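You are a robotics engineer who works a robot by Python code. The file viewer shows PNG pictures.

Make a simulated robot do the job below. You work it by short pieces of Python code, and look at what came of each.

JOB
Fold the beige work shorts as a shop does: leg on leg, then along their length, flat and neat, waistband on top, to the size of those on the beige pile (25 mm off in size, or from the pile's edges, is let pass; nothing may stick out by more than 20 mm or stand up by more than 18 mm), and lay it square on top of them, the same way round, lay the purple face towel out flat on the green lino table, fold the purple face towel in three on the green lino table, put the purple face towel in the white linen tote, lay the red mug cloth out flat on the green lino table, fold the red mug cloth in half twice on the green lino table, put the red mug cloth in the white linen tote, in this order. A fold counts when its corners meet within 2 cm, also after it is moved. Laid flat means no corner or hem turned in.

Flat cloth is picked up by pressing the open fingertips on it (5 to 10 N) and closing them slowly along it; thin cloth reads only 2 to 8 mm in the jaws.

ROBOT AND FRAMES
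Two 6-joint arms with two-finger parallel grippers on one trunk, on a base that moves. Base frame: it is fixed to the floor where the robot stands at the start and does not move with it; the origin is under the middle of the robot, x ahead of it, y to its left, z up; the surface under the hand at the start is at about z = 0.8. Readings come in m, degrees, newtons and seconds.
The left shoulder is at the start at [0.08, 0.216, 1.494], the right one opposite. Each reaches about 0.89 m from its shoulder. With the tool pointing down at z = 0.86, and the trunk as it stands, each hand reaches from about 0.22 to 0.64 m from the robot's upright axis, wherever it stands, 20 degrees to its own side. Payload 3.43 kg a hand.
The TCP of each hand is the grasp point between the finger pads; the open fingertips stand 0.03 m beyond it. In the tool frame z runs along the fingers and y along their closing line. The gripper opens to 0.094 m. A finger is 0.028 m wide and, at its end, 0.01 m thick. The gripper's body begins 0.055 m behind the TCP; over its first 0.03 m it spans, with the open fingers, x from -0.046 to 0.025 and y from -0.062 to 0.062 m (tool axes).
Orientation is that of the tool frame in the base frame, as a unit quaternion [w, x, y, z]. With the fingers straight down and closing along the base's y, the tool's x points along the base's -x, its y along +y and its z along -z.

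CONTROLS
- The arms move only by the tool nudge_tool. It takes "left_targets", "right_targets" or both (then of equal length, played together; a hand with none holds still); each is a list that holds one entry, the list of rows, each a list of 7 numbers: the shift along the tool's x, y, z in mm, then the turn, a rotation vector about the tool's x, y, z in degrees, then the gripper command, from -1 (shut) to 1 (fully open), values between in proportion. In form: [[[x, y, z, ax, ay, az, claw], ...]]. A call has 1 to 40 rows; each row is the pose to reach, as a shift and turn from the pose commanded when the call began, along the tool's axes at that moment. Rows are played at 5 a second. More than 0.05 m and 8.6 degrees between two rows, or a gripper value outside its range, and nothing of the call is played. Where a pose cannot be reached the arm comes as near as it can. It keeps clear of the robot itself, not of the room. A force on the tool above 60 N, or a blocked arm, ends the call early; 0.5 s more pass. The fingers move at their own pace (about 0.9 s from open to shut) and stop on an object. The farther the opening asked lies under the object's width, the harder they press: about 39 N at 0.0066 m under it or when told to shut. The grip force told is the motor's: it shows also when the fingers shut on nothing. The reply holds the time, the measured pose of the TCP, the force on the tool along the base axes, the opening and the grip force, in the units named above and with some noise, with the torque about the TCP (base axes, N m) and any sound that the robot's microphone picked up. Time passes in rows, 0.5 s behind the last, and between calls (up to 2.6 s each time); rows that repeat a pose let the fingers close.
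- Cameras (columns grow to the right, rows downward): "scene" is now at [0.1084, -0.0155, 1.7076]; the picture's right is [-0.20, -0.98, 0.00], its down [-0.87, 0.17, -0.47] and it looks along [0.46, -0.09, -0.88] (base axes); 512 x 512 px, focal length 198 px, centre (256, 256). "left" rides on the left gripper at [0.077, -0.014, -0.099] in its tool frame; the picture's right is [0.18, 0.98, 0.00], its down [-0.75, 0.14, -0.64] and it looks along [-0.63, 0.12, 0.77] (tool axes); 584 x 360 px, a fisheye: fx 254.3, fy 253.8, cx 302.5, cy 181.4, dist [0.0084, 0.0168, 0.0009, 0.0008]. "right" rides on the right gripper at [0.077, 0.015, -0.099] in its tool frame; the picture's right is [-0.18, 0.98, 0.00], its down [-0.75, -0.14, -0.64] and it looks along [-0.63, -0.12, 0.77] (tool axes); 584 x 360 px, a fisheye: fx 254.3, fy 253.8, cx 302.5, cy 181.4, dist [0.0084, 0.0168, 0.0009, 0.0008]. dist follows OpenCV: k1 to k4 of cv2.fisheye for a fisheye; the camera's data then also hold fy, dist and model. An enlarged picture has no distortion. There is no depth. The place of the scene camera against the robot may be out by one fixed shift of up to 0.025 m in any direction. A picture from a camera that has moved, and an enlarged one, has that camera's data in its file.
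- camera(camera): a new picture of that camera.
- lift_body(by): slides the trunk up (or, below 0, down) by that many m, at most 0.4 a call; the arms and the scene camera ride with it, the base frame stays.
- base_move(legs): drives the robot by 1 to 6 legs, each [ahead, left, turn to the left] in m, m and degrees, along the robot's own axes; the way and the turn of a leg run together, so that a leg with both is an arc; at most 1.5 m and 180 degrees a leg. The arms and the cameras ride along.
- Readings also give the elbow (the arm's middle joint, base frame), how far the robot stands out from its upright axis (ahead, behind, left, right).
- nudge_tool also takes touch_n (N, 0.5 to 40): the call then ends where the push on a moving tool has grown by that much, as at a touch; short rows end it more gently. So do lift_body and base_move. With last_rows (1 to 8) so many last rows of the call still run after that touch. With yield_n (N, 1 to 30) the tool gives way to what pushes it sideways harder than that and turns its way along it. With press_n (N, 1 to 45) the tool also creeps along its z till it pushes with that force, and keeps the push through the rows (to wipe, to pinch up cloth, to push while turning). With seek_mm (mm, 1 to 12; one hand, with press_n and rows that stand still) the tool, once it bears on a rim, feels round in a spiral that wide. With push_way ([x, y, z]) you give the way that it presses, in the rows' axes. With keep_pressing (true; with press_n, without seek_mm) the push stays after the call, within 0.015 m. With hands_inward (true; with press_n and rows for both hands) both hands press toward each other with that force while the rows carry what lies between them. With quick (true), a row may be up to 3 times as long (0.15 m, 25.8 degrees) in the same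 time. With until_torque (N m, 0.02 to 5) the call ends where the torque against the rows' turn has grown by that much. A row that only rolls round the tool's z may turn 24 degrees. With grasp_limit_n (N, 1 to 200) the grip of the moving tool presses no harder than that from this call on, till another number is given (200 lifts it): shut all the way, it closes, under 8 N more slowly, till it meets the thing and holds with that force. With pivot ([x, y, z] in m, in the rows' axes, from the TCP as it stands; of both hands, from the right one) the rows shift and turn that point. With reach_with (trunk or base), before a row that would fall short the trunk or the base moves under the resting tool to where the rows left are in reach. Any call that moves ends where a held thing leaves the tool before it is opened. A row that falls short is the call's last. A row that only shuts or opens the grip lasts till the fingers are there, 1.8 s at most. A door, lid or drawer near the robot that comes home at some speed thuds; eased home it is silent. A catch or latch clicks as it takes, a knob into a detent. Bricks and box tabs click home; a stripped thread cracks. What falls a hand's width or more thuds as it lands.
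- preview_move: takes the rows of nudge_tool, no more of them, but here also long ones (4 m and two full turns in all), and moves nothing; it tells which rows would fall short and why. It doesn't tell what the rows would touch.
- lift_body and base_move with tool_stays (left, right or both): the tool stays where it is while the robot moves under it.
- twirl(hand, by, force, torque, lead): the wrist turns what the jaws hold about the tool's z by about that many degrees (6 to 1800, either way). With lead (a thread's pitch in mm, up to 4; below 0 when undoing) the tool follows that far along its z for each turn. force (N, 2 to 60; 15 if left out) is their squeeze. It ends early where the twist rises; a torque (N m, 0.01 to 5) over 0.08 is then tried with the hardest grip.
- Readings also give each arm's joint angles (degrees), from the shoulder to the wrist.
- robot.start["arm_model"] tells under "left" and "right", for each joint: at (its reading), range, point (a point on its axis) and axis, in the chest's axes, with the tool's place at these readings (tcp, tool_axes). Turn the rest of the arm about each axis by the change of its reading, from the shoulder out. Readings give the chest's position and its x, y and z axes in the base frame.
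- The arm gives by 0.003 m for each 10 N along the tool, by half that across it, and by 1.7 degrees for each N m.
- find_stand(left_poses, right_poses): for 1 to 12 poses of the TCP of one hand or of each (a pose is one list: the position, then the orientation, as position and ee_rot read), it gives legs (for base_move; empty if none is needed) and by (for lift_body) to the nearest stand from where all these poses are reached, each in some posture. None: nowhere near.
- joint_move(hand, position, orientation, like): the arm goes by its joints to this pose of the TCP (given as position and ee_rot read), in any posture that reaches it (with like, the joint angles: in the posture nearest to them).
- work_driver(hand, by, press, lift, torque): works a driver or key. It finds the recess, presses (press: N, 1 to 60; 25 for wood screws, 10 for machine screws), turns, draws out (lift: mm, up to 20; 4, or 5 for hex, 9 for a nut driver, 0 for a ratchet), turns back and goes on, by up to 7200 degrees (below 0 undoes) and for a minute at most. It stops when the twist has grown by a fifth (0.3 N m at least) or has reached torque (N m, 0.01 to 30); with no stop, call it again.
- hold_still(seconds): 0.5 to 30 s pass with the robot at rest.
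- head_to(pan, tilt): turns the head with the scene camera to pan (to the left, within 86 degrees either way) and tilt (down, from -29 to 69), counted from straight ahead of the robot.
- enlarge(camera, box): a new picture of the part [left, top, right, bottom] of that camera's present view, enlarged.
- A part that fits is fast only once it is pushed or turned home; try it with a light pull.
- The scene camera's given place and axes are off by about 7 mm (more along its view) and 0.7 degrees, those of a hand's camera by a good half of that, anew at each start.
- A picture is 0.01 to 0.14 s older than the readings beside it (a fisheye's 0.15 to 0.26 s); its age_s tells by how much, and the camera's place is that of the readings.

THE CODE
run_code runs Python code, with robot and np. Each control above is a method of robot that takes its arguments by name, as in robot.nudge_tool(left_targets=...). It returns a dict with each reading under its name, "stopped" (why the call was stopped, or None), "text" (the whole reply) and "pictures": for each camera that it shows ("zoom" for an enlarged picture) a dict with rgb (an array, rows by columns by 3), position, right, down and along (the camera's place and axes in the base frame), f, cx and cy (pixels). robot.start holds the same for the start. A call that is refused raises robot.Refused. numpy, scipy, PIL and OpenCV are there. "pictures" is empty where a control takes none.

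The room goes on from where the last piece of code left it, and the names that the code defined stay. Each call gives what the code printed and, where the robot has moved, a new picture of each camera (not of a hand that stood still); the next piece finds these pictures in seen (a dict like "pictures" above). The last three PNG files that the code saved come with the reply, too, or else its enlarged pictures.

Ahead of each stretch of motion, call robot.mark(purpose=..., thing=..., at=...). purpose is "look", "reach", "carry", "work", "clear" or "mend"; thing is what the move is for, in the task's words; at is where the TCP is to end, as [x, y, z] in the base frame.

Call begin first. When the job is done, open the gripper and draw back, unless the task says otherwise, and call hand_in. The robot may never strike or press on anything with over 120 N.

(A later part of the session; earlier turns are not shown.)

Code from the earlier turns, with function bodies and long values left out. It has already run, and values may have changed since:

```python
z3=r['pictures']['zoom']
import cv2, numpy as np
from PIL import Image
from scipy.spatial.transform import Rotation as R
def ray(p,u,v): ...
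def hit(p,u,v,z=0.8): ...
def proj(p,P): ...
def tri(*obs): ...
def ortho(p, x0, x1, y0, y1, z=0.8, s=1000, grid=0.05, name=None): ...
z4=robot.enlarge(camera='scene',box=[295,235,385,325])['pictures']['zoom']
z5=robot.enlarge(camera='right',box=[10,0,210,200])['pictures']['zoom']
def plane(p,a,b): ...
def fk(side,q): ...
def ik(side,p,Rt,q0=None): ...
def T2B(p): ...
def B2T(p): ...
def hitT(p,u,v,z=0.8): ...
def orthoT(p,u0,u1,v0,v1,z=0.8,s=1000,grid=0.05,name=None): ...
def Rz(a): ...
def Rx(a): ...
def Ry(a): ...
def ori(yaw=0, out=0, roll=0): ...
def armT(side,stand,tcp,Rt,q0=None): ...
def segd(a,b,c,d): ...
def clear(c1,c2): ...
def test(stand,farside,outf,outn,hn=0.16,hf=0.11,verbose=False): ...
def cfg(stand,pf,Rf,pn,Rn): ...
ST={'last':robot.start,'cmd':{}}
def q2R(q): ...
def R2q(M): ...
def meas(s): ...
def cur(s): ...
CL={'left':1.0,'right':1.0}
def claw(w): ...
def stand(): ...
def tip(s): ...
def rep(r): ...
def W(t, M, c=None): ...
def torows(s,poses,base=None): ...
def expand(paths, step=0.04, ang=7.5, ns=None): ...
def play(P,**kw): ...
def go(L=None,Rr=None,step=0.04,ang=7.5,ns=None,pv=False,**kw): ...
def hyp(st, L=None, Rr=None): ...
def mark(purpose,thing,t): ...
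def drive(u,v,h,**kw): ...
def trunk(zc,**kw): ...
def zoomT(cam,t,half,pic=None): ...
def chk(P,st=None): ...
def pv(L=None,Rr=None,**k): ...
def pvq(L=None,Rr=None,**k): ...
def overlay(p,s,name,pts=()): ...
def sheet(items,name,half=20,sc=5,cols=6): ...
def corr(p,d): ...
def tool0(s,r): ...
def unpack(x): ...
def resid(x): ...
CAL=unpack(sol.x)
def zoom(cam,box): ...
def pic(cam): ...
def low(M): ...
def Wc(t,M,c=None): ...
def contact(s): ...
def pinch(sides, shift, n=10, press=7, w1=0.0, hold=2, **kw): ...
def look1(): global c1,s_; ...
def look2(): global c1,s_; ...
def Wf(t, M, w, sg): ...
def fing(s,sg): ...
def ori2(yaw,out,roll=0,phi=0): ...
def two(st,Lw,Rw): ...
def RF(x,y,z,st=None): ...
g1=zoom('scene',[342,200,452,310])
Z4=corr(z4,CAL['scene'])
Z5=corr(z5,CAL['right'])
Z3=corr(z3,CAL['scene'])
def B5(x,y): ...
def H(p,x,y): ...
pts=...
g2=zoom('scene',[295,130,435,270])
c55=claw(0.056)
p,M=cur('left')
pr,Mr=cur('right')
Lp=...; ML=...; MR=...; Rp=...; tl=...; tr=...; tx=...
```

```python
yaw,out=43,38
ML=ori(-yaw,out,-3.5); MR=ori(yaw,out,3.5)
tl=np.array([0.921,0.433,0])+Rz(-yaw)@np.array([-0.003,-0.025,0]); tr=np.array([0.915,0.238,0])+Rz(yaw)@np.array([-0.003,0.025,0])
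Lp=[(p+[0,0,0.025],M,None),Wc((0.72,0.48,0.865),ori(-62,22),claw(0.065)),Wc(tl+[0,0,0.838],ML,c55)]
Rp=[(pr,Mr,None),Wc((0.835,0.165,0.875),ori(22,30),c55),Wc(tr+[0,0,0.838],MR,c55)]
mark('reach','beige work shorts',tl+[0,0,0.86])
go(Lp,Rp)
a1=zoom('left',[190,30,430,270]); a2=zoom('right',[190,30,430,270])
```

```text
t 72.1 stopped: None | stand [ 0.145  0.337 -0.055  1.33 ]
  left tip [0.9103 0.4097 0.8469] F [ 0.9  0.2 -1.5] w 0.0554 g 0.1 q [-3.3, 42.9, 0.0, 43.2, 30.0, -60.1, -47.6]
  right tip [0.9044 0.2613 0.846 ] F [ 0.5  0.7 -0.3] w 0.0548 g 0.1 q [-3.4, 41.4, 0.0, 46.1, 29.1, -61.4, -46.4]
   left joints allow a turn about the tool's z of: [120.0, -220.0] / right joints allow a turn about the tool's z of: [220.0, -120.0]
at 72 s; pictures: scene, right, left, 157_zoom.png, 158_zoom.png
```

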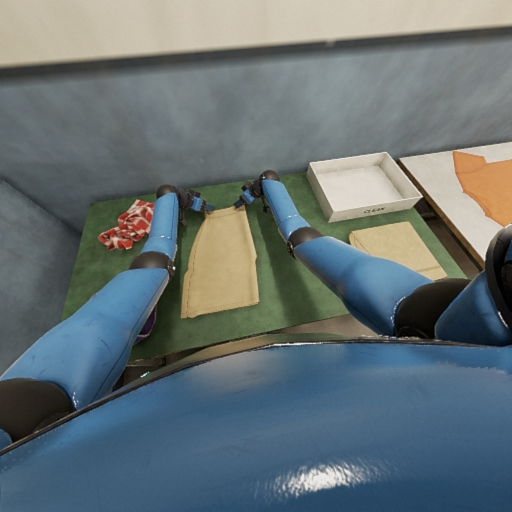

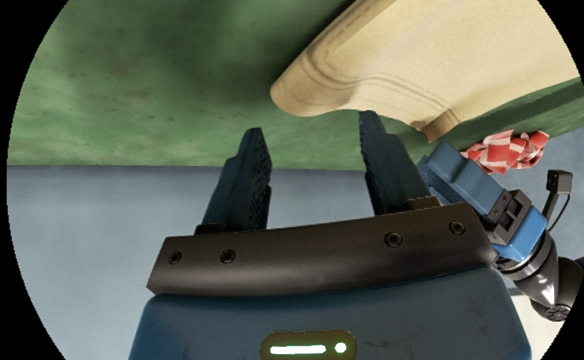

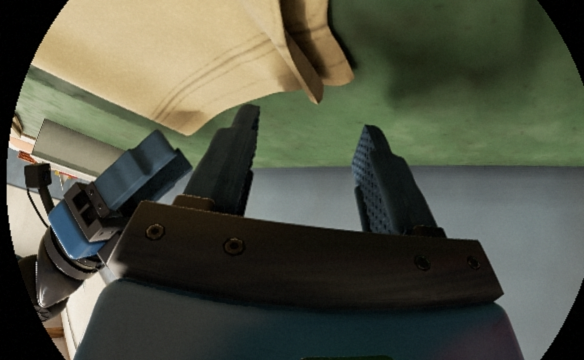

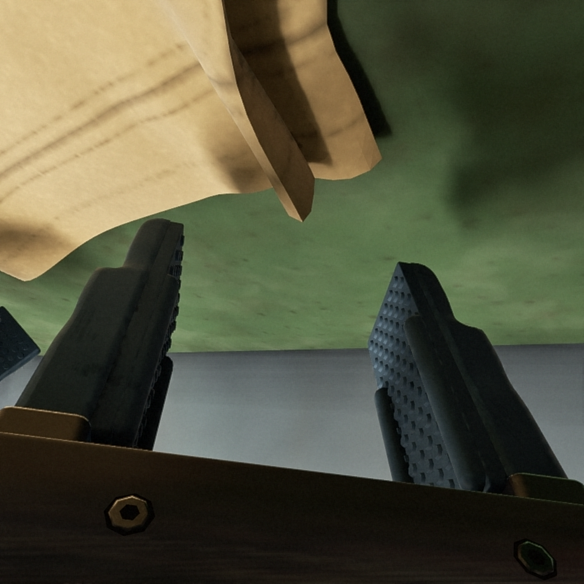

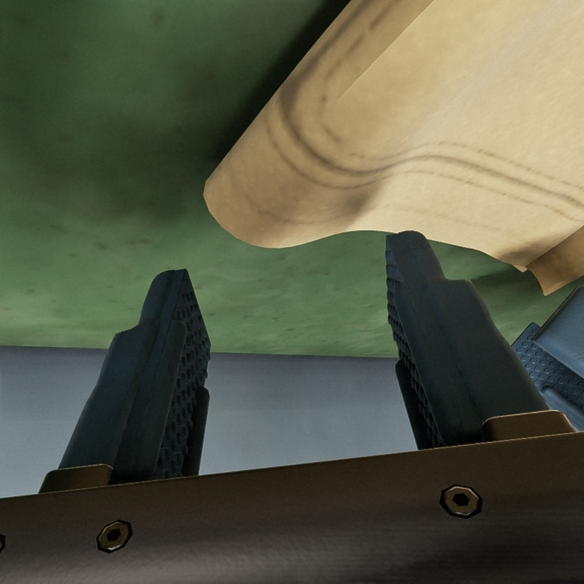

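```python
sw=zoom('scene',[195,185,260,250]); Image.fromarray(sw['rgb']).resize((1024,1024),Image.BICUBIC).save('a.png')
for z in (0.802,0.806,0.81): print('L lower',hitT(a1,381,160,z),hitT(a1,328,22,z),'shadow',hitT(a1,388,133,0.80))
for z in (0.808,0.812,0.816): print('R',hitT(a2,205,190,z),hitT(a2,275,100,z),'shadow',hitT(a2,212,160,0.80))
for z in (0.82,0.825,0.83): print('R top',hitT(a2,265,247,z),'L top',hitT(a1,302,221,z))
print(B2T(tri((a1,302,221),(a2,545,295))),B2T(tri((a1,25,280),(a2,270,247))))
print(fing('left',1),fing('left',-1),fing('right',-1),fing('right',1))
```

```text
L lower [0.9207 0.4287 0.802 ] [0.8755 0.4355 0.802 ] shadow [0.9134 0.4335 0.8   ]
L lower [0.9161 0.4311 0.806 ] [0.8728 0.4377 0.806 ] shadow [0.9134 0.4335 0.8   ]
L lower [0.9115 0.4336 0.81  ] [0.87   0.4399 0.81  ] shadow [0.9134 0.4335 0.8   ]
R [0.9142 0.2436 0.808 ] [0.8749 0.2432 0.808 ] shadow [0.9098 0.245  0.8   ]
R [0.9092 0.2404 0.812 ] [0.8715 0.2401 0.812 ] shadow [0.9098 0.245  0.8   ]
R [0.9041 0.2373 0.816 ] [0.8681 0.2369 0.816 ] shadow [0.9098 0.245  0.8   ]
R top [0.9212 0.2685 0.82  ] L top [0.9171 0.4069 0.82  ]
R top [0.9135 0.2624 0.825 ] L top [0.9103 0.412  0.825 ]
R top [0.9058 0.2563 0.83  ] L top [0.9036 0.4171 0.83  ]
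[0.9023 0.4183 0.8316] [0.9094 0.2613 0.8271]
[0.9208 0.4369 0.8365] [0.883  0.3966 0.84  ] [0.9145 0.2341 0.8357] [0.8774 0.2744 0.839 ]
at 72 s; pictures: a.png
```

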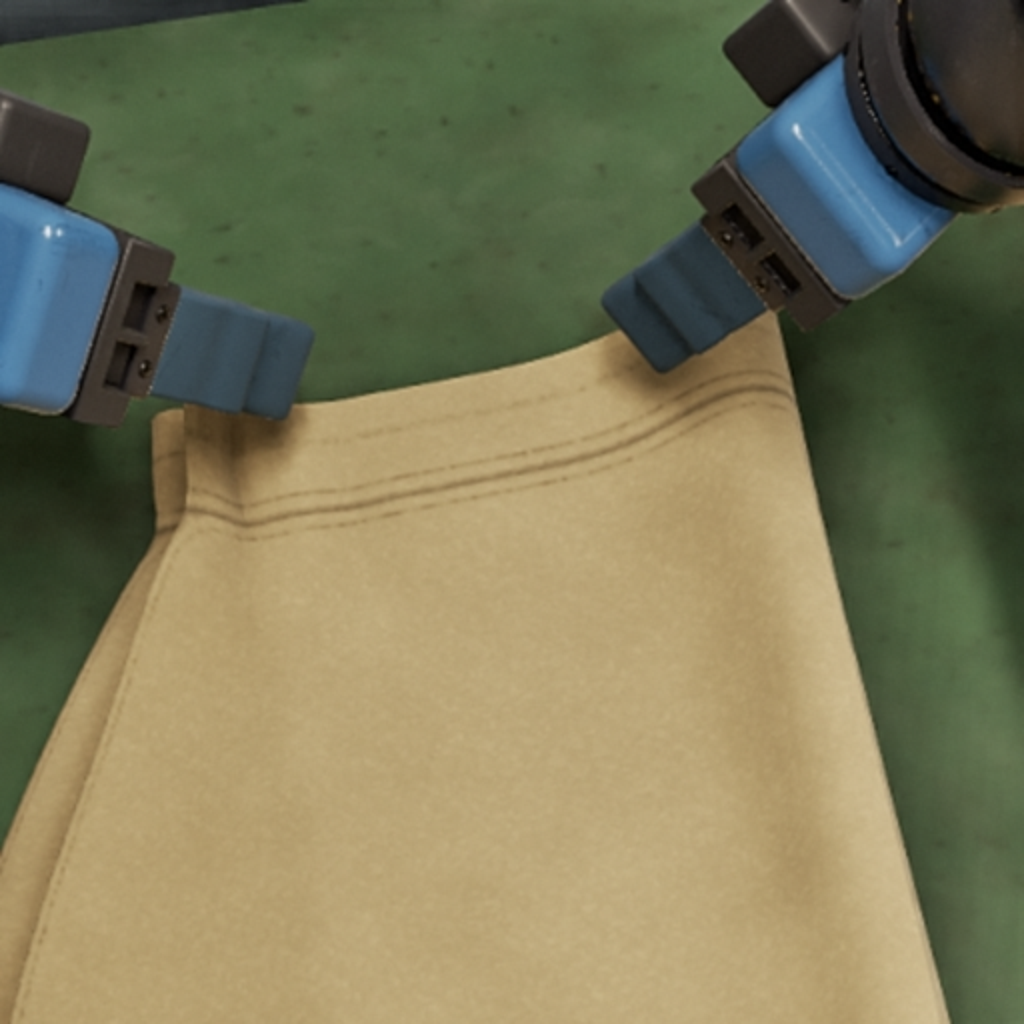

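```python
k1=zoom('left',[250,10,370,130]); k2=zoom('right',[390,90,490,190]); k3=zoom('scene',[170,295,215,340])
```

```text
at 72 s; pictures: 161_zoom.png, 162_zoom.png, 163_zoom.png
```

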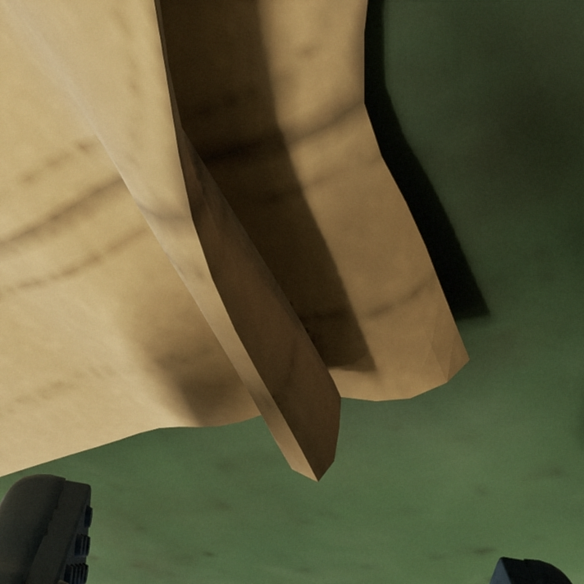

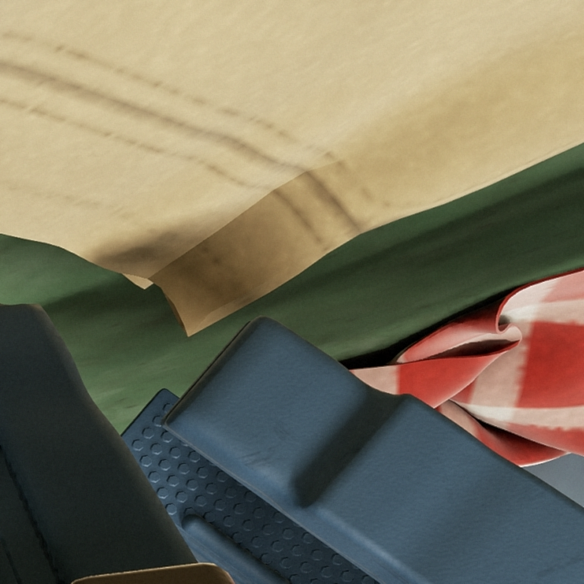

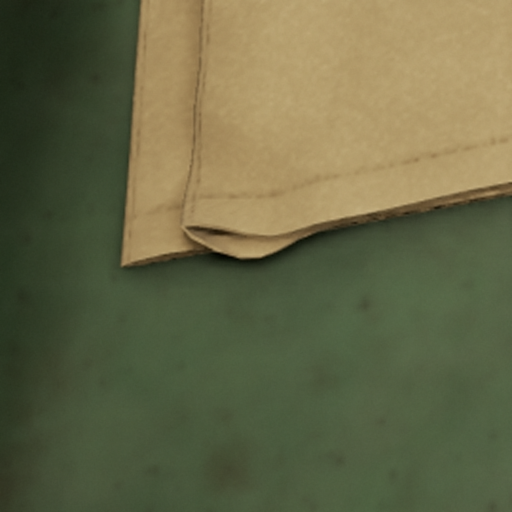

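```python
tl2=tl-0.004*ML[:,1]*[1,1,0]; tr2=tr+0.003*MR[:,1]*[1,1,0]
mark('reach','beige work shorts',tl2+[0,0,0.83])
go([Wc(tl2+[0,0,0.814],ML),Wc(tl2+[0,0,0.797],ML)],[Wc(tr2+[0,0,0.814],MR),Wc(tr2+[0,0,0.797],MR)],step=[0.012,0.003],touch_n=6)
print(fing('left',1),fing('left',-1),fing('right',-1),fing('right',1))
a1=zoom('left',[190,30,430,270]); a2=zoom('right',[190,30,430,270])
```

```text
t 74.8 stopped: stopped in row 9 (right hand): the force on the tool changed by as much as was asked; the commanded pose now lies on the row's line, as far along as the tool got | stand [ 0.143  0.336 -0.055  1.33 ]
  left tip [0.907  0.4065 0.8131] F [1.4 0.5 1.2] w 0.0554 g 0.0 q [-3.6, 45.5, 0.0, 31.8, 33.1, -52.5, -52.9]
  right tip [0.9018 0.2631 0.8131] F [1.7 1.7 2.4] w 0.0548 g 0.7 q [-3.5, 43.5, 0.0, 35.9, 31.8, -54.4, -51.1]
   left joints allow a turn about the tool's z of: [120.0, -220.0] / right joints allow a turn about the tool's z of: [220.0, -120.0] / stopped in row 9 (right hand): the force on the tool changed by as much as was asked; the commanded pose now lies on the row's line, as far along as the tool got
[0.9175 0.4338 0.8027] [0.8798 0.3934 0.8063] [0.9119 0.2359 0.8028] [0.8747 0.2761 0.8062]
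at 75 s; pictures: scene, right, left, 165_zoom.png, 166_zoom.png
```

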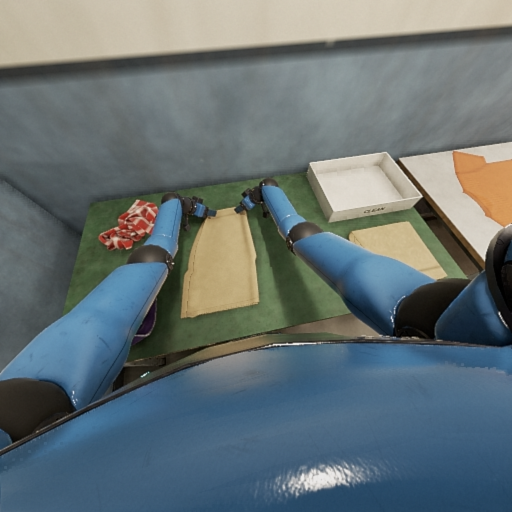

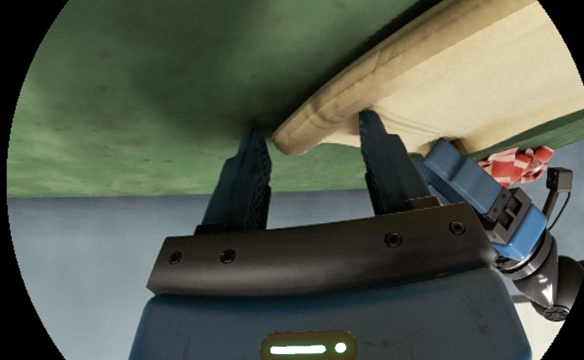

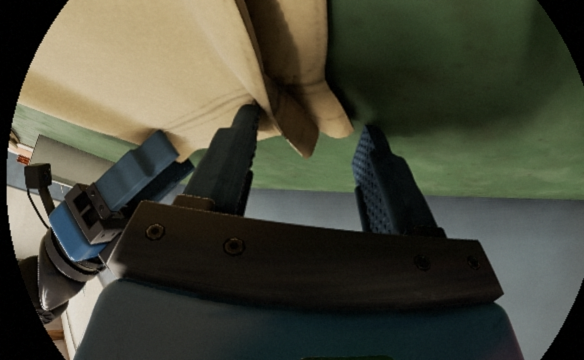

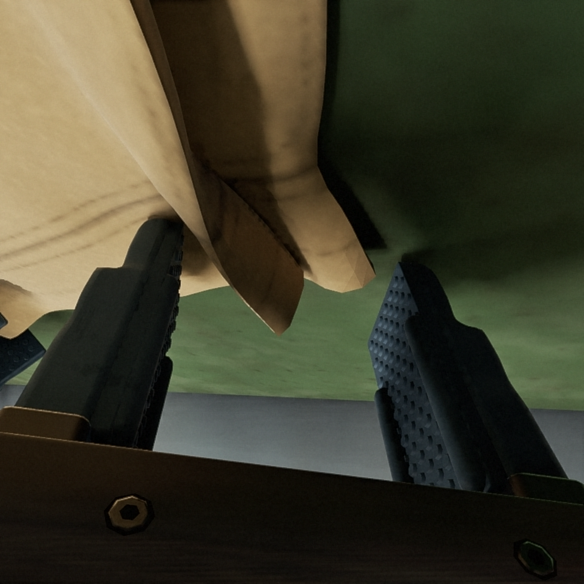

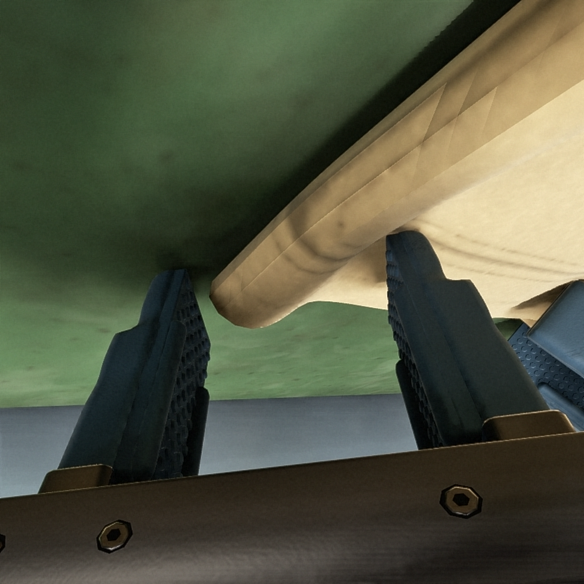

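```python
CL['left']=claw(ST['last']['left_gripper_width']); CL['right']=claw(ST['last']['right_gripper_width'])
mark('work','beige work shorts',meas('left')[0])
pinch(('left','right'),{'left':-21,'right':21})
a1=zoom('left',[190,30,430,270]); a2=zoom('right',[190,30,430,270])
sw=zoom('scene',[185,180,265,260])
```

```text
t 77.8 stopped: None | stand [ 0.141  0.337 -0.06   1.33 ]
  left tip [0.8966 0.3894 0.8137] F [2.  2.4 6.9] w 0.0059 g 9.7 q [-5.5, 42.1, 0.0, 38.2, 30.7, -53.7, -49.0]
  right tip [0.8917 0.2809 0.8135] F [ 2.1 -1.4  9.9] w 0.0063 g 10.8 q [-5.3, 40.8, 0.0, 40.6, 30.5, -55.1, -48.5]
   left joints allow a turn about the tool's z of: [120.0, -220.0] / right joints allow a turn about the tool's z of: [220.0, -120.0]
at 78 s; pictures: scene, right, left, 169_zoom.png, 170_zoom.png, 171_zoom.png
```

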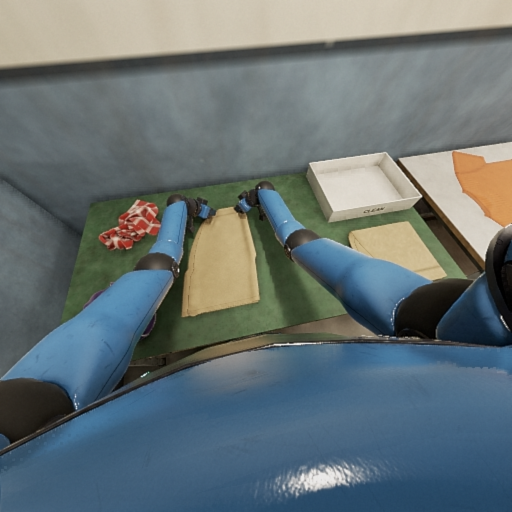

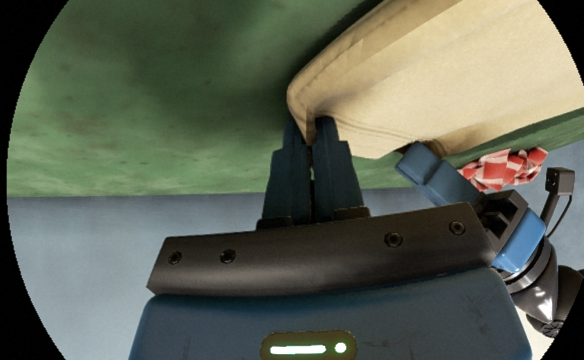

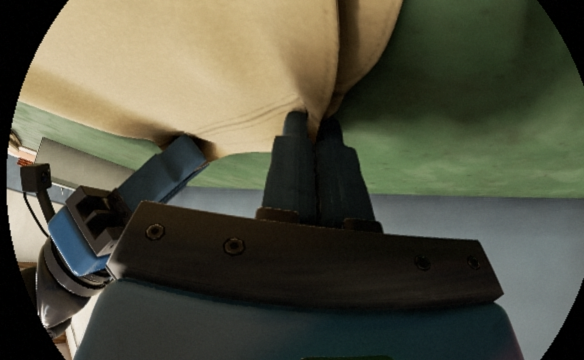

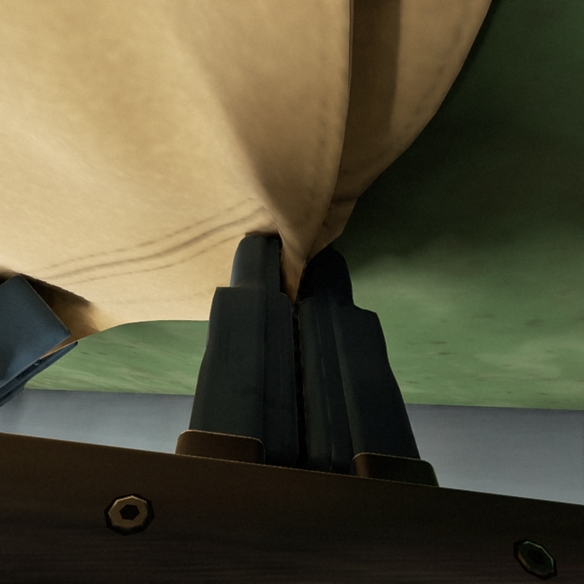

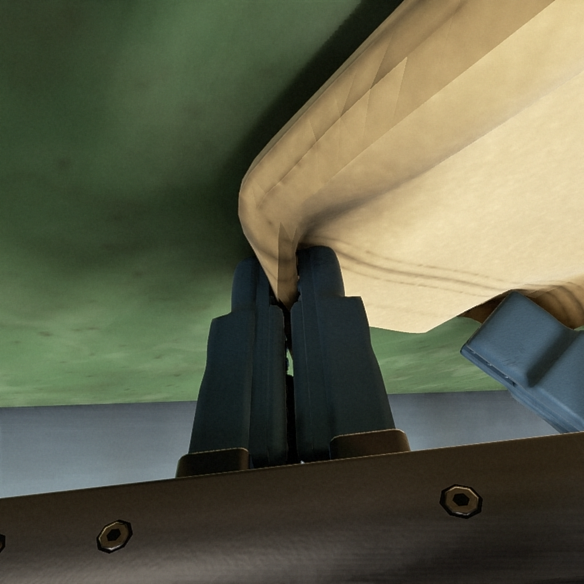

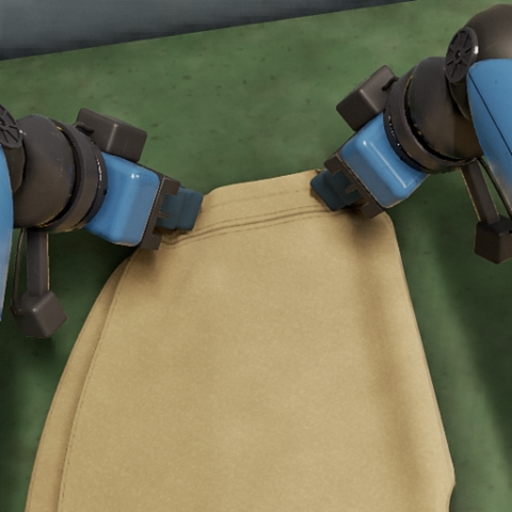

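```python
def flipM(M0,axis,ridge,alpha,gamma):
    # cloth turned by alpha about axis; fin hinged by gamma about its ridge (signed so that it unbends)
    return R.from_rotvec(np.radians(alpha)*np.array(axis,float)).as_matrix()@R.from_rotvec(np.radians(gamma)*np.array(ridge,float)).as_matrix()@M0
ML0=ori(-43,38); MR0=ori(43,38)
rL=Rz(-43)@[1,0,0]; rR=Rz(43)@[1,0,0]
def FM(a,g=None):
    g=a if g is None else g
    return flipM(ML0,(0,-1,0),-rL,a,g),flipM(MR0,(0,-1,0),rR,a,g)
for a in (0,45,90,135,180): print(a,FM(a)[0][:,2],FM(a)[0][:,0],FM(a)[1][:,2])
cl,cr=contact('left'),contact('right'); print(cl,cr)
def Wp(t,M,c=-1): return W(np.array(t,float)-M[:,0]*0.014,M,c)   # by the pinch's camera-side corner
path1=[(0.880,0.835,12),(0.858,0.887,32),(0.796,0.962,60),(0.713,1.016,84)]
path2=[(0.583,1.016,96),(0.50,0.952,115),(0.432,0.878,140),(0.396,0.82,165)]
for st,pa in ((stand(),path1),(stand()-[0.13,0,0,0],path2)):
    for u,z,a in pa:
        Ml,Mr=FM(a); print(u,z,a,end=' '); two(st,Wp((u+0.002,0.397,z),Ml),Wp((u-0.002,0.273,z),Mr))
```

```text
0 [ 0.4503 -0.4199 -0.788 ] [-0.5763  0.5374 -0.6157] [ 0.4503  0.4199 -0.788 ]
45 [ 0.4437 -0.8274 -0.3443] [-0.3096  0.219  -0.9253] [ 0.4437  0.8274 -0.3443]
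90 [-0.     -0.9962 -0.0872] [-0.      0.0872 -0.9962] [-0.      0.9962 -0.0872]
135 [-0.4437 -0.8274 -0.3443] [ 0.3096  0.219  -0.9253] [-0.4437  0.8274 -0.3443]
180 [-0.4503 -0.4199 -0.788 ] [ 0.5763  0.5374 -0.6157] [-0.4503  0.4199 -0.788 ]
[0.8883 0.3965 0.805 ] [0.8833 0.2737 0.8048]
0.88 0.835 12 L [ -4.  35.  53.  37. -57. -51.] 0.0 R [ -3.  34.  54.  37. -57. -51.] 0.0 clear 0.109 elb 1.05
0.858 0.887 32 L [  1.  29.  64.  56. -63. -61.] 0.0 R [  1.  29.  65.  56. -64. -60.] 0.0 clear 0.146 elb 1.03
0.796 0.962 60 L [  7.  25.  73.  76. -79. -71.] 0.0 R [  7.  24.  74.  76. -79. -71.] 0.0 clear 0.185 elb 1.02
0.713 1.016 84 L [  9.  21.  83.  86. -96. -74.] 0.0 R [ 10.  21.  84.  86. -97. -74.] 0.0 clear 0.200 elb 1.01
0.583 1.016 96 L [   9.   27.   74.   87. -104.  -81.] 0.0 R [   9.   26.   75.   87. -104.  -81.] 0.0 clear 0.200 elb 1.02
0.5 0.952 115 L [   8.   20.   77.   82. -115.  -94.] 1.6 R [   8.   19.   78.   83. -115.  -93.] 3.3 clear 0.188 elb 1.00
0.432 0.878 140 L [   3.   11.   84.   66. -115. -109.] 34.2 R [   3.   10.   85.   67. -115. -109.] 35.9 clear 0.133 elb 0.98
0.396 0.82 165 L [  -4.    7.   90.   46. -115. -117.] 30.6 R [  -4.    6.   91.   46. -115. -117.] 32.0 clear 0.097 elb 0.97
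at 78 s; pictures: none, as the robot has not moved
```

```python
for st in (np.array([0.141-0.15,0.337,0,1.33]),np.array([0.141-0.15,0.337,0,1.41]),np.array([0.141-0.13,0.337,0,1.41])):
    print(st)
    for u,z,a,g in [(0.59,1.016,92,88),(0.50,0.952,115,103),(0.432,0.878,145,128),(0.396,0.82,172,155),(0.36,0.815,172,165)]:
        Ml,Mr=FM(a,g); print(u,z,a,Ml[:,2].round(2),end=' '); two(st,Wp((u+0.002,0.397,z),Ml),Wp((u-0.002,0.273,z),Mr))
path1=[(0.880,0.835,12),(0.853,0.875,32),(0.795,0.915,58),(0.728,0.935,82)]
L1=[Wp((u+0.002,0.397,z),FM(a)[0]) for u,z,a in path1]; R1=[Wp((u-0.002,0.273,z),FM(a)[1]) for u,z,a in path1]
tx,P=pvq(L1,R1,step=0.02,ang=7); print(tx,len(P['left'])); chk(P)
```

```text
[-0.009  0.337  0.     1.33 ]
0.59 1.016 92 [ 0.03 -1.   -0.09] L [  9.  28.  73.  86. -98. -83.] 0.0 R [  9.  27.  74.  87. -98. -83.] 0.0 clear 0.201 elb 1.03
0.5 0.952 115 [-0.13 -0.98 -0.14] L [   9.   17.   80.   84. -107. -101.] 0.0 R [  10.   17.   81.   84. -108. -101.] 0.0 clear 0.198 elb 1.00
0.432 0.878 145 [-0.3  -0.87 -0.38] L [   6.   11.   85.   68. -115. -120.] 2.5 R [   7.   10.   86.   68. -115. -120.] 4.9 clear 0.173 elb 0.98
0.396 0.82 172 [-0.32 -0.66 -0.68] L [  -1.    6.   93.   47. -115. -127.] 0.0 R [  -0.    5.   94.   47. -115. -128.] 0.8 clear 0.134 elb 0.97
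0.36 0.815 172 [-0.41 -0.57 -0.71] L [  -4.    2.   97.   43. -115. -120.] 16.8 R [  -4.    1.   98.   43. -115. -120.] 18.4 clear 0.105 elb 0.97
[-0.009  0.337  0.     1.41 ]
0.59 1.016 92 [ 0.03 -1.   -0.09] L [  9.  28.  58.  85. -96. -98.] 0.0 R [  9.  28.  59.  85. -97. -98.] 0.0 clear 0.201 elb 1.11
0.5 0.952 115 [-0.13 -0.98 -0.14] L [   9.   19.   63.   79. -105. -117.] 0.0 R [  10.   19.   64.   79. -106. -117.] 0.0 clear 0.198 elb 1.08
0.432 0.878 145 [-0.3  -0.87 -0.38] L [   6.   14.   67.   62. -109. -135.] 0.0 R [   7.   13.   68.   62. -110. -135.] 0.0 clear 0.176 elb 1.07
0.396 0.82 172 [-0.32 -0.66 -0.68] L [  -1.    7.   78.   44. -104. -138.] 0.0 R [  -0.    6.   79.   43. -105. -139.] 0.0 clear 0.134 elb 1.05
0.36 0.815 172 [-0.41 -0.57 -0.71] L [  -4.    5.   81.   39. -109. -130.] 0.0 R [  -4.    4.   82.   39. -109. -131.] 0.0 clear 0.115 elb 1.05
[0.011 0.337 0.    1.41 ]
0.59 1.016 92 [ 0.03 -1.   -0.09] L [  9.  24.  64.  85. -97. -95.] 0.0 R [  9.  24.  65.  85. -98. -95.] 0.0 clear 0.201 elb 1.10
0.5 0.952 115 [-0.13 -0.98 -0.14] L [  10.   15.   68.   80. -106. -115.] 0.0 R [  10.   15.   69.   80. -106. -115.] 0.0 clear 0.198 elb 1.07
0.432 0.878 145 [-0.3  -0.87 -0.38] L [   7.   10.   72.   63. -110. -134.] 0.0 R [   7.    9.   73.   62. -111. -134.] 0.0 clear 0.176 elb 1.06
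0.396 0.82 172 [-0.32 -0.66 -0.68] L [  -1.    4.   82.   44. -105. -138.] 0.0 R [  -0.    3.   83.   44. -105. -138.] 0.0 clear 0.134 elb 1.05
0.36 0.815 172 [-0.41 -0.57 -0.71] L [  -4.    2.   85.   39. -109. -130.] 0.0 R [  -4.    1.   86.   39. -109. -130.] 0.0 clear 0.115 elb 1.05
every row is in reach 13
0 [ -4.  38.  47.  34. -56. -50.] 0.0 [ -4.  37.  48.  34. -57. -50.] 0.0 clear 0.100 elb 1.07 1.06
1 [ -4.  35.  53.  37. -57. -51.] 0.0 [ -3.  34.  54.  37. -57. -51.] 0.0 clear 0.109 elb 1.05 1.05
2 [ -2.  32.  57.  44. -59. -55.] 0.0 [ -2.  32.  59.  44. -59. -55.] 0.0 clear 0.122 elb 1.04 1.04
3 [ -0.  30.  61.  50. -60. -59.] 0.0 [ -0.  29.  62.  50. -61. -58.] 0.0 clear 0.134 elb 1.04 1.03
4 [  1.  28.  63.  56. -62. -62.] 0.0 [  1.  28.  64.  56. -63. -62.] 0.0 clear 0.146 elb 1.03 1.03
5 [  3.  27.  65.  62. -65. -66.] 0.0 [  3.  26.  66.  62. -66. -66.] 0.0 clear 0.156 elb 1.02 1.02
6 [  4.  26.  66.  67. -69. -70.] 0.0 [  4.  25.  67.  67. -69. -70.] 0.0 clear 0.166 elb 1.02 1.02
7 [  5.  25.  66.  72. -72. -74.] 0.0 [  6.  24.  67.  72. -73. -74.] 0.0 clear 0.175 elb 1.02 1.02
8 [  7.  24.  67.  76. -76. -77.] 0.0 [  7.  23.  68.  76. -76. -77.] 0.0 clear 0.183 elb 1.01 1.01
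9 [  7.  24.  67.  79. -80. -81.] 0.0 [  8.  23.  68.  79. -81. -80.] 0.0 clear 0.188 elb 1.01 1.01
10 [  8.  23.  67.  81. -85. -83.] 0.0 [  8.  23.  68.  81. -85. -83.] 0.0 clear 0.193 elb 1.01 1.01
11 [  9.  23.  67.  83. -89. -86.] 0.0 [  9.  23.  68.  83. -89. -86.] 0.0 clear 0.197 elb 1.01 1.01
12 [  9.  23.  67.  84. -93. -88.] 0.0 [  9.  22.  67.  84. -94. -88.] 0.0 clear 0.200 elb 1.01 1.01
at 78 s; pictures: scene
```

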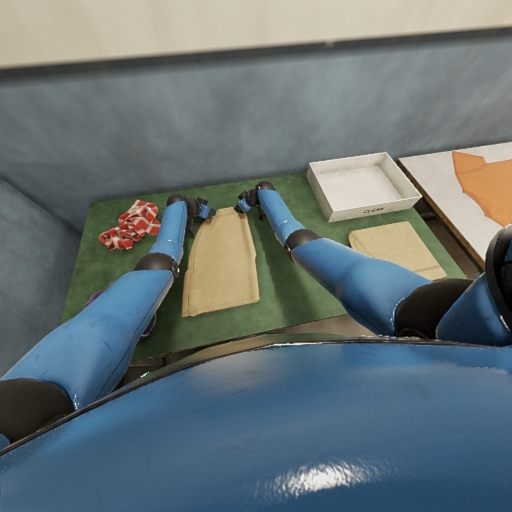

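```python
def WL(pa): return [Wp((u+0.002,0.397,z),FM(*a)[0]) for u,z,*a in pa],[Wp((u-0.002,0.273,z),FM(*a)[1]) for u,z,*a in pa]
mark('work','beige work shorts',(0.83,0.41,0.96))
go(*WL([(0.874,0.833,14),(0.832,0.872,42)]),step=0.018,ang=7)
trunk(1.41)
L1,R1=WL([(0.775,0.992,66),(0.713,1.018,86)])
tx=pvq(L1,R1,step=0.022,ang=7)[0]; print(tx)
if tx.startswith('every'):
    mark('work','beige work shorts',L1[-1][0]); go(L1,R1,step=0.022,ang=7)
s_=zoom('scene',[150,170,310,330]); orthoT(s_,0.33,0.9,0.15,0.65,0.806,s=1400,name='a.png'); Image.fromarray(s_['rgb']).resize((900,900),Image.BICUBIC).save('b.png')
```

```text
t 79.7 stopped: None | stand [ 0.144  0.337 -0.055  1.33 ]
  left tip [0.8387 0.3928 0.8796] F [1.1 1.1 0.6] w 0.0053 g 38.9 q [3.4, 25.9, 0.0, 61.3, 66.7, -64.5, -72.0]
  right tip [0.834  0.2776 0.8788] F [2.  3.  0.3] w 0.0046 g 38.9 q [3.6, 25.1, 0.0, 62.5, 66.6, -64.9, -72.1]
   left joints allow a turn about the tool's z of: [100.0, -240.0] / right joints allow a turn about the tool's z of: [240.0, -100.0]
t 81.3 stopped: None | stand [ 0.144  0.337 -0.055  1.41 ]
  left tip [0.8389 0.3931 0.9587] F [ 1.1 -0.4 -1.1] w 0.0053 g 39.3 q [3.4, 25.9, 0.0, 61.3, 66.5, -64.5, -72.0]
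  right tip [0.8342 0.2769 0.9579] F [ 1.6  3.8 -1. ] w 0.0046 g 39.3 q [3.6, 25.2, 0.0, 62.4, 66.4, -65.0, -72.0]
every row is in reach
t 83.4 stopped: None | stand [ 0.144  0.337 -0.055  1.41 ]
  left tip [0.7148 0.3966 1.0326] F [ 1.2 -0.8 -0.9] w 0.0046 g 39.3 q [9.3, 21.6, 0.0, 68.7, 85.3, -96.6, -89.0]
  right tip [0.7115 0.2742 1.0328] F [1.9 4.7 0.8] w 0.0046 g 39.1 q [9.5, 21.2, 0.0, 69.5, 85.2, -97.0, -88.4]
   left joints allow a turn about the tool's z of: [80.0, -260.0] / right joints allow a turn about the tool's z of: [260.0, -80.0]
at 84 s; pictures: scene, right, left, a.png, b.png
```

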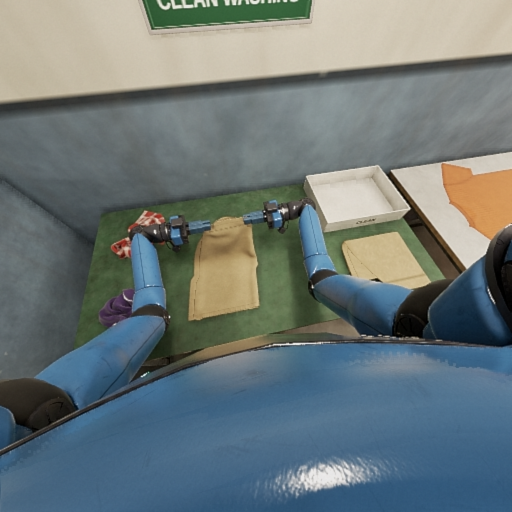

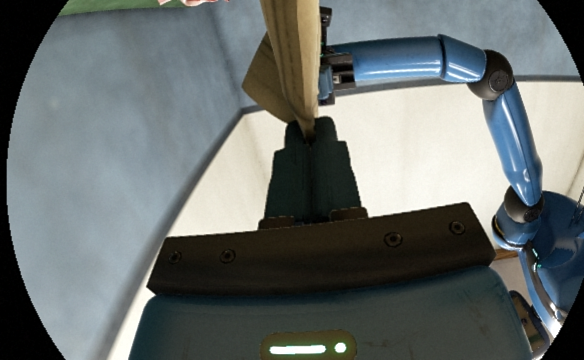

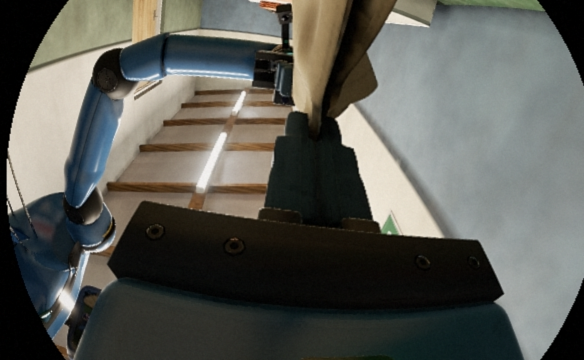

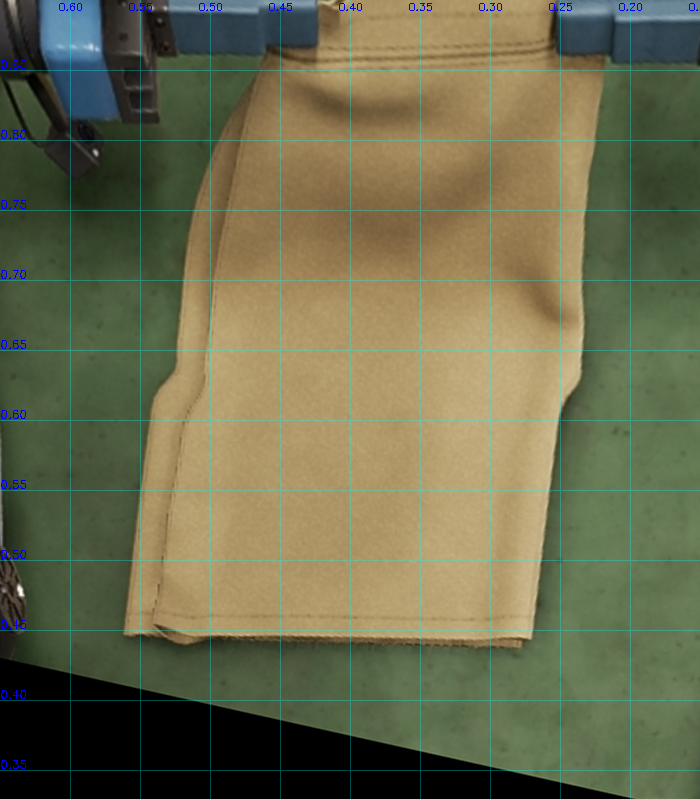

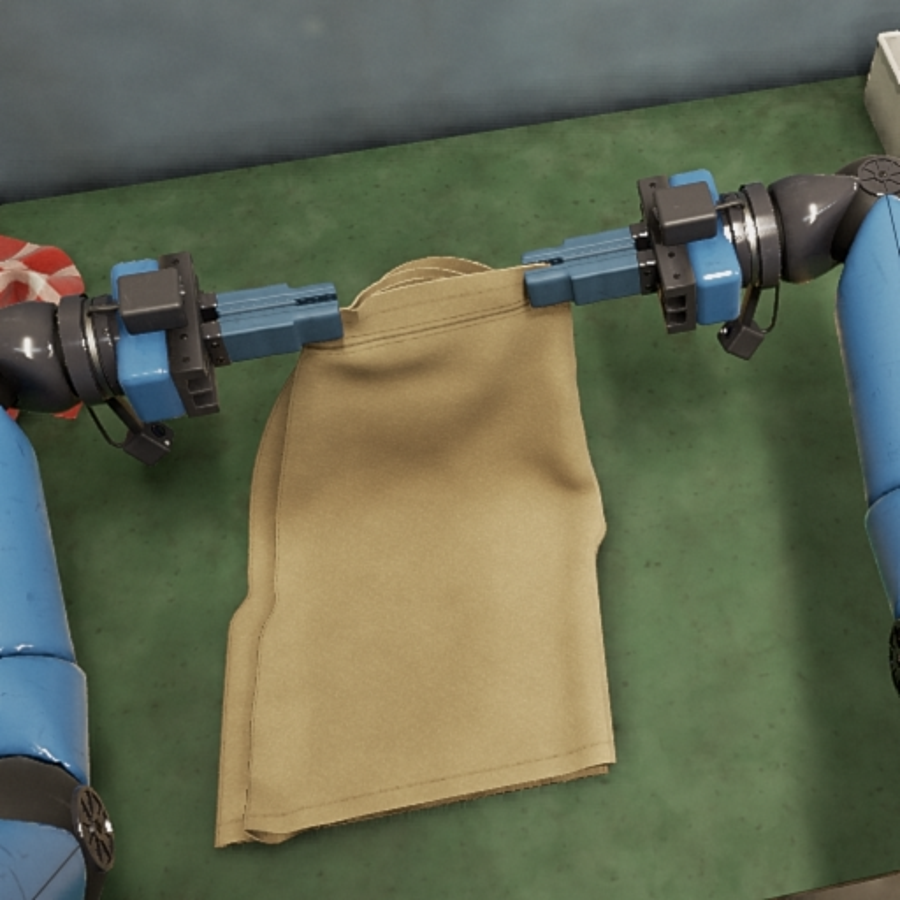

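```python
mark('work','beige work shorts',(0.583,0.42,1.03))
drive(0.014,0.337,0)
print(contact('left'),contact('right'))
L1,R1=WL([(0.508,0.948,115,104),(0.445,0.878,143,127)])
tx=pvq(L1,R1,step=0.02,ang=7)[0]; print(tx)
if tx.startswith('every'):
    mark('work','beige work shorts',L1[-1][0]); go(L1,R1,step=0.02,ang=7)
s_=zoom('scene',[160,180,300,320]); orthoT(s_,0.33,0.8,0.15,0.65,0.81,s=1600,name='a.png'); Image.fromarray(s_['rgb']).resize((900,900),Image.BICUBIC).save('b.png')
```

```text
t 85.7 stopped: None | stand [0.012 0.337 0.056 1.41 ]
  left tip [0.5832 0.3973 1.0325] F [ 0.4 -0.2 -2.4] w 0.0046 g 39.3 q [9.3, 21.6, 0.0, 68.7, 85.2, -96.4, -89.0]
  right tip [0.5798 0.2755 1.0329] F [2.7 5.1 1.4] w 0.0046 g 38.6 q [9.5, 21.0, 0.0, 69.9, 85.0, -96.8, -88.5]
[0.5828 0.3985 1.0185] [0.5795 0.2743 1.019 ]
every row is in reach
t 88.5 stopped: None | stand [0.013 0.337 0.061 1.41 ]
  left tip [0.4406 0.3937 0.8895] F [ 2.9 -2.3 -1.7] w 0.0046 g 38.1 q [6.5, 12.6, 0.0, 67.7, 63.1, -109.7, -134.1]
  right tip [0.4361 0.2761 0.8892] F [ 2.   4.6 -0.3] w 0.0046 g 38.4 q [7.2, 11.7, 0.0, 68.9, 62.9, -110.3, -134.0]
   left joints allow a turn about the tool's z of: [30.0, -300.0] / right joints allow a turn about the tool's z of: [300.0, -30.0]
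at 89 s; pictures: scene, right, left, a.png, b.png
```

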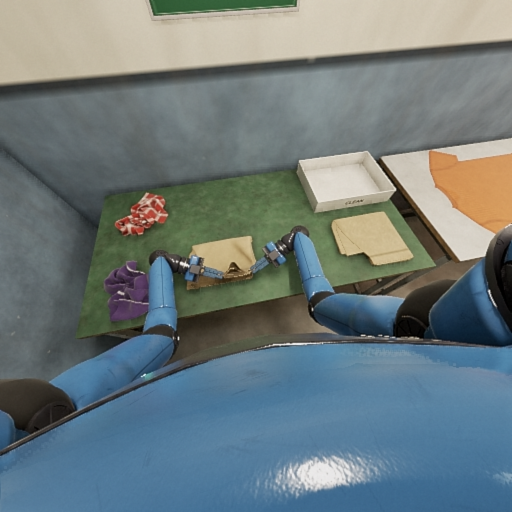

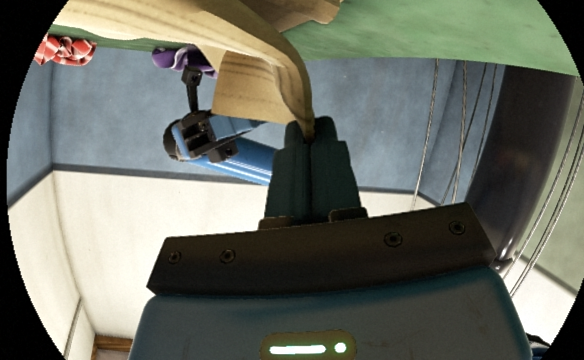

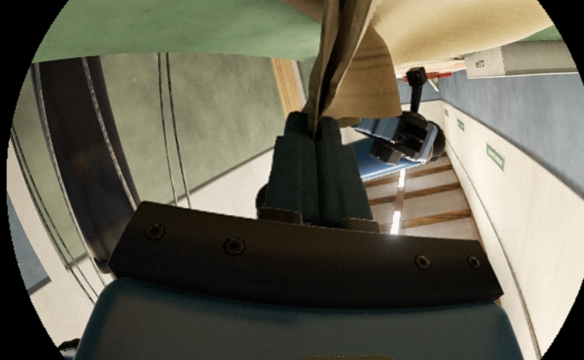

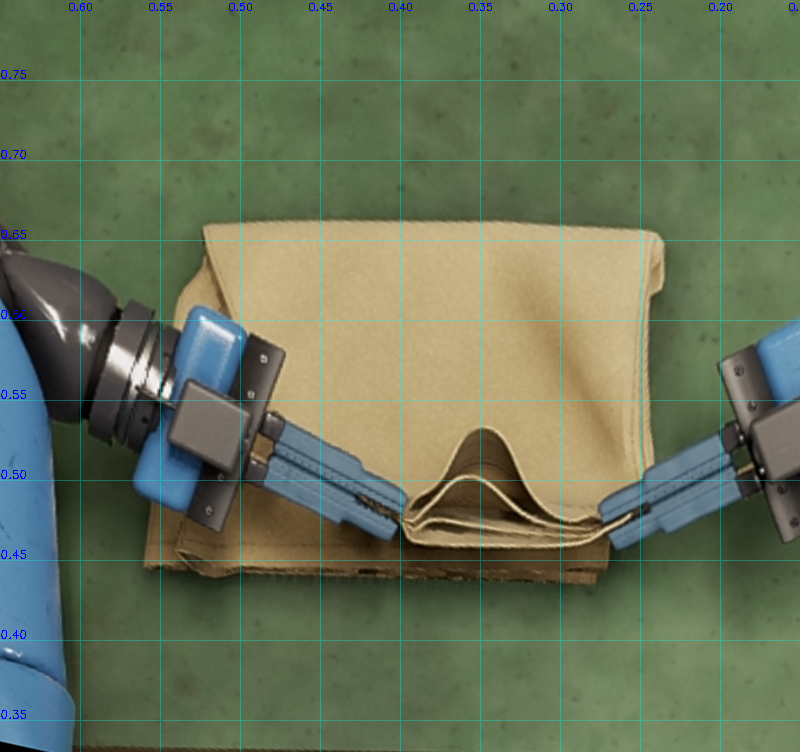

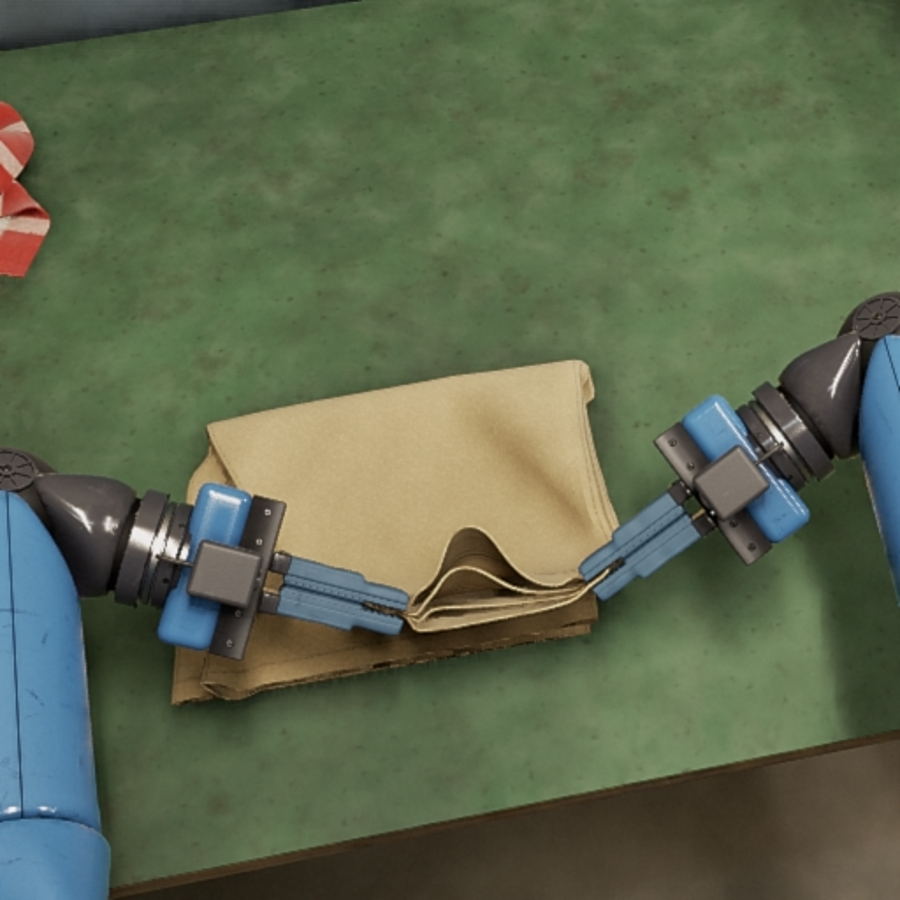

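```python
L1,R1=WL([(0.415,0.842,160,144),(0.399,0.819,172,157)])
tx=pvq(L1,R1,step=0.015,ang=6)[0]; print(tx)
if tx.startswith('every'):
    mark('work','beige work shorts',L1[-1][0]); go(L1,R1,step=0.015,ang=6)
def lookS(box=[160,190,300,330],ur=(0.31,0.75),vr=(0.15,0.65),z=0.812,s=1700):
    global s_
    s_=zoom('scene',box); orthoT(s_,*ur,*vr,z,s=s,name='a.png'); Image.fromarray(s_['rgb']).resize((900,900),Image.BICUBIC).save('b.png')
lookS()
```

```text
every row is in reach
t 90.0 stopped: None | stand [0.013 0.337 0.061 1.41 ]
  left tip [0.3919 0.3915 0.8288] F [ 2.5 -4.5 -0.6] w 0.0046 g 38.9 q [-1.3, 4.3, 0.0, 81.0, 42.9, -105.3, -136.4]
  right tip [0.3886 0.2794 0.8289] F [2.8 7.9 1.6] w 0.0046 g 39.1 q [-0.9, 3.8, 0.0, 81.7, 42.8, -105.8, -137.0]
   left joints allow a turn about the tool's z of: [30.0, -300.0] / right joints allow a turn about the tool's z of: [300.0, -30.0]
at 90 s; pictures: scene, right, left, a.png, b.png
```

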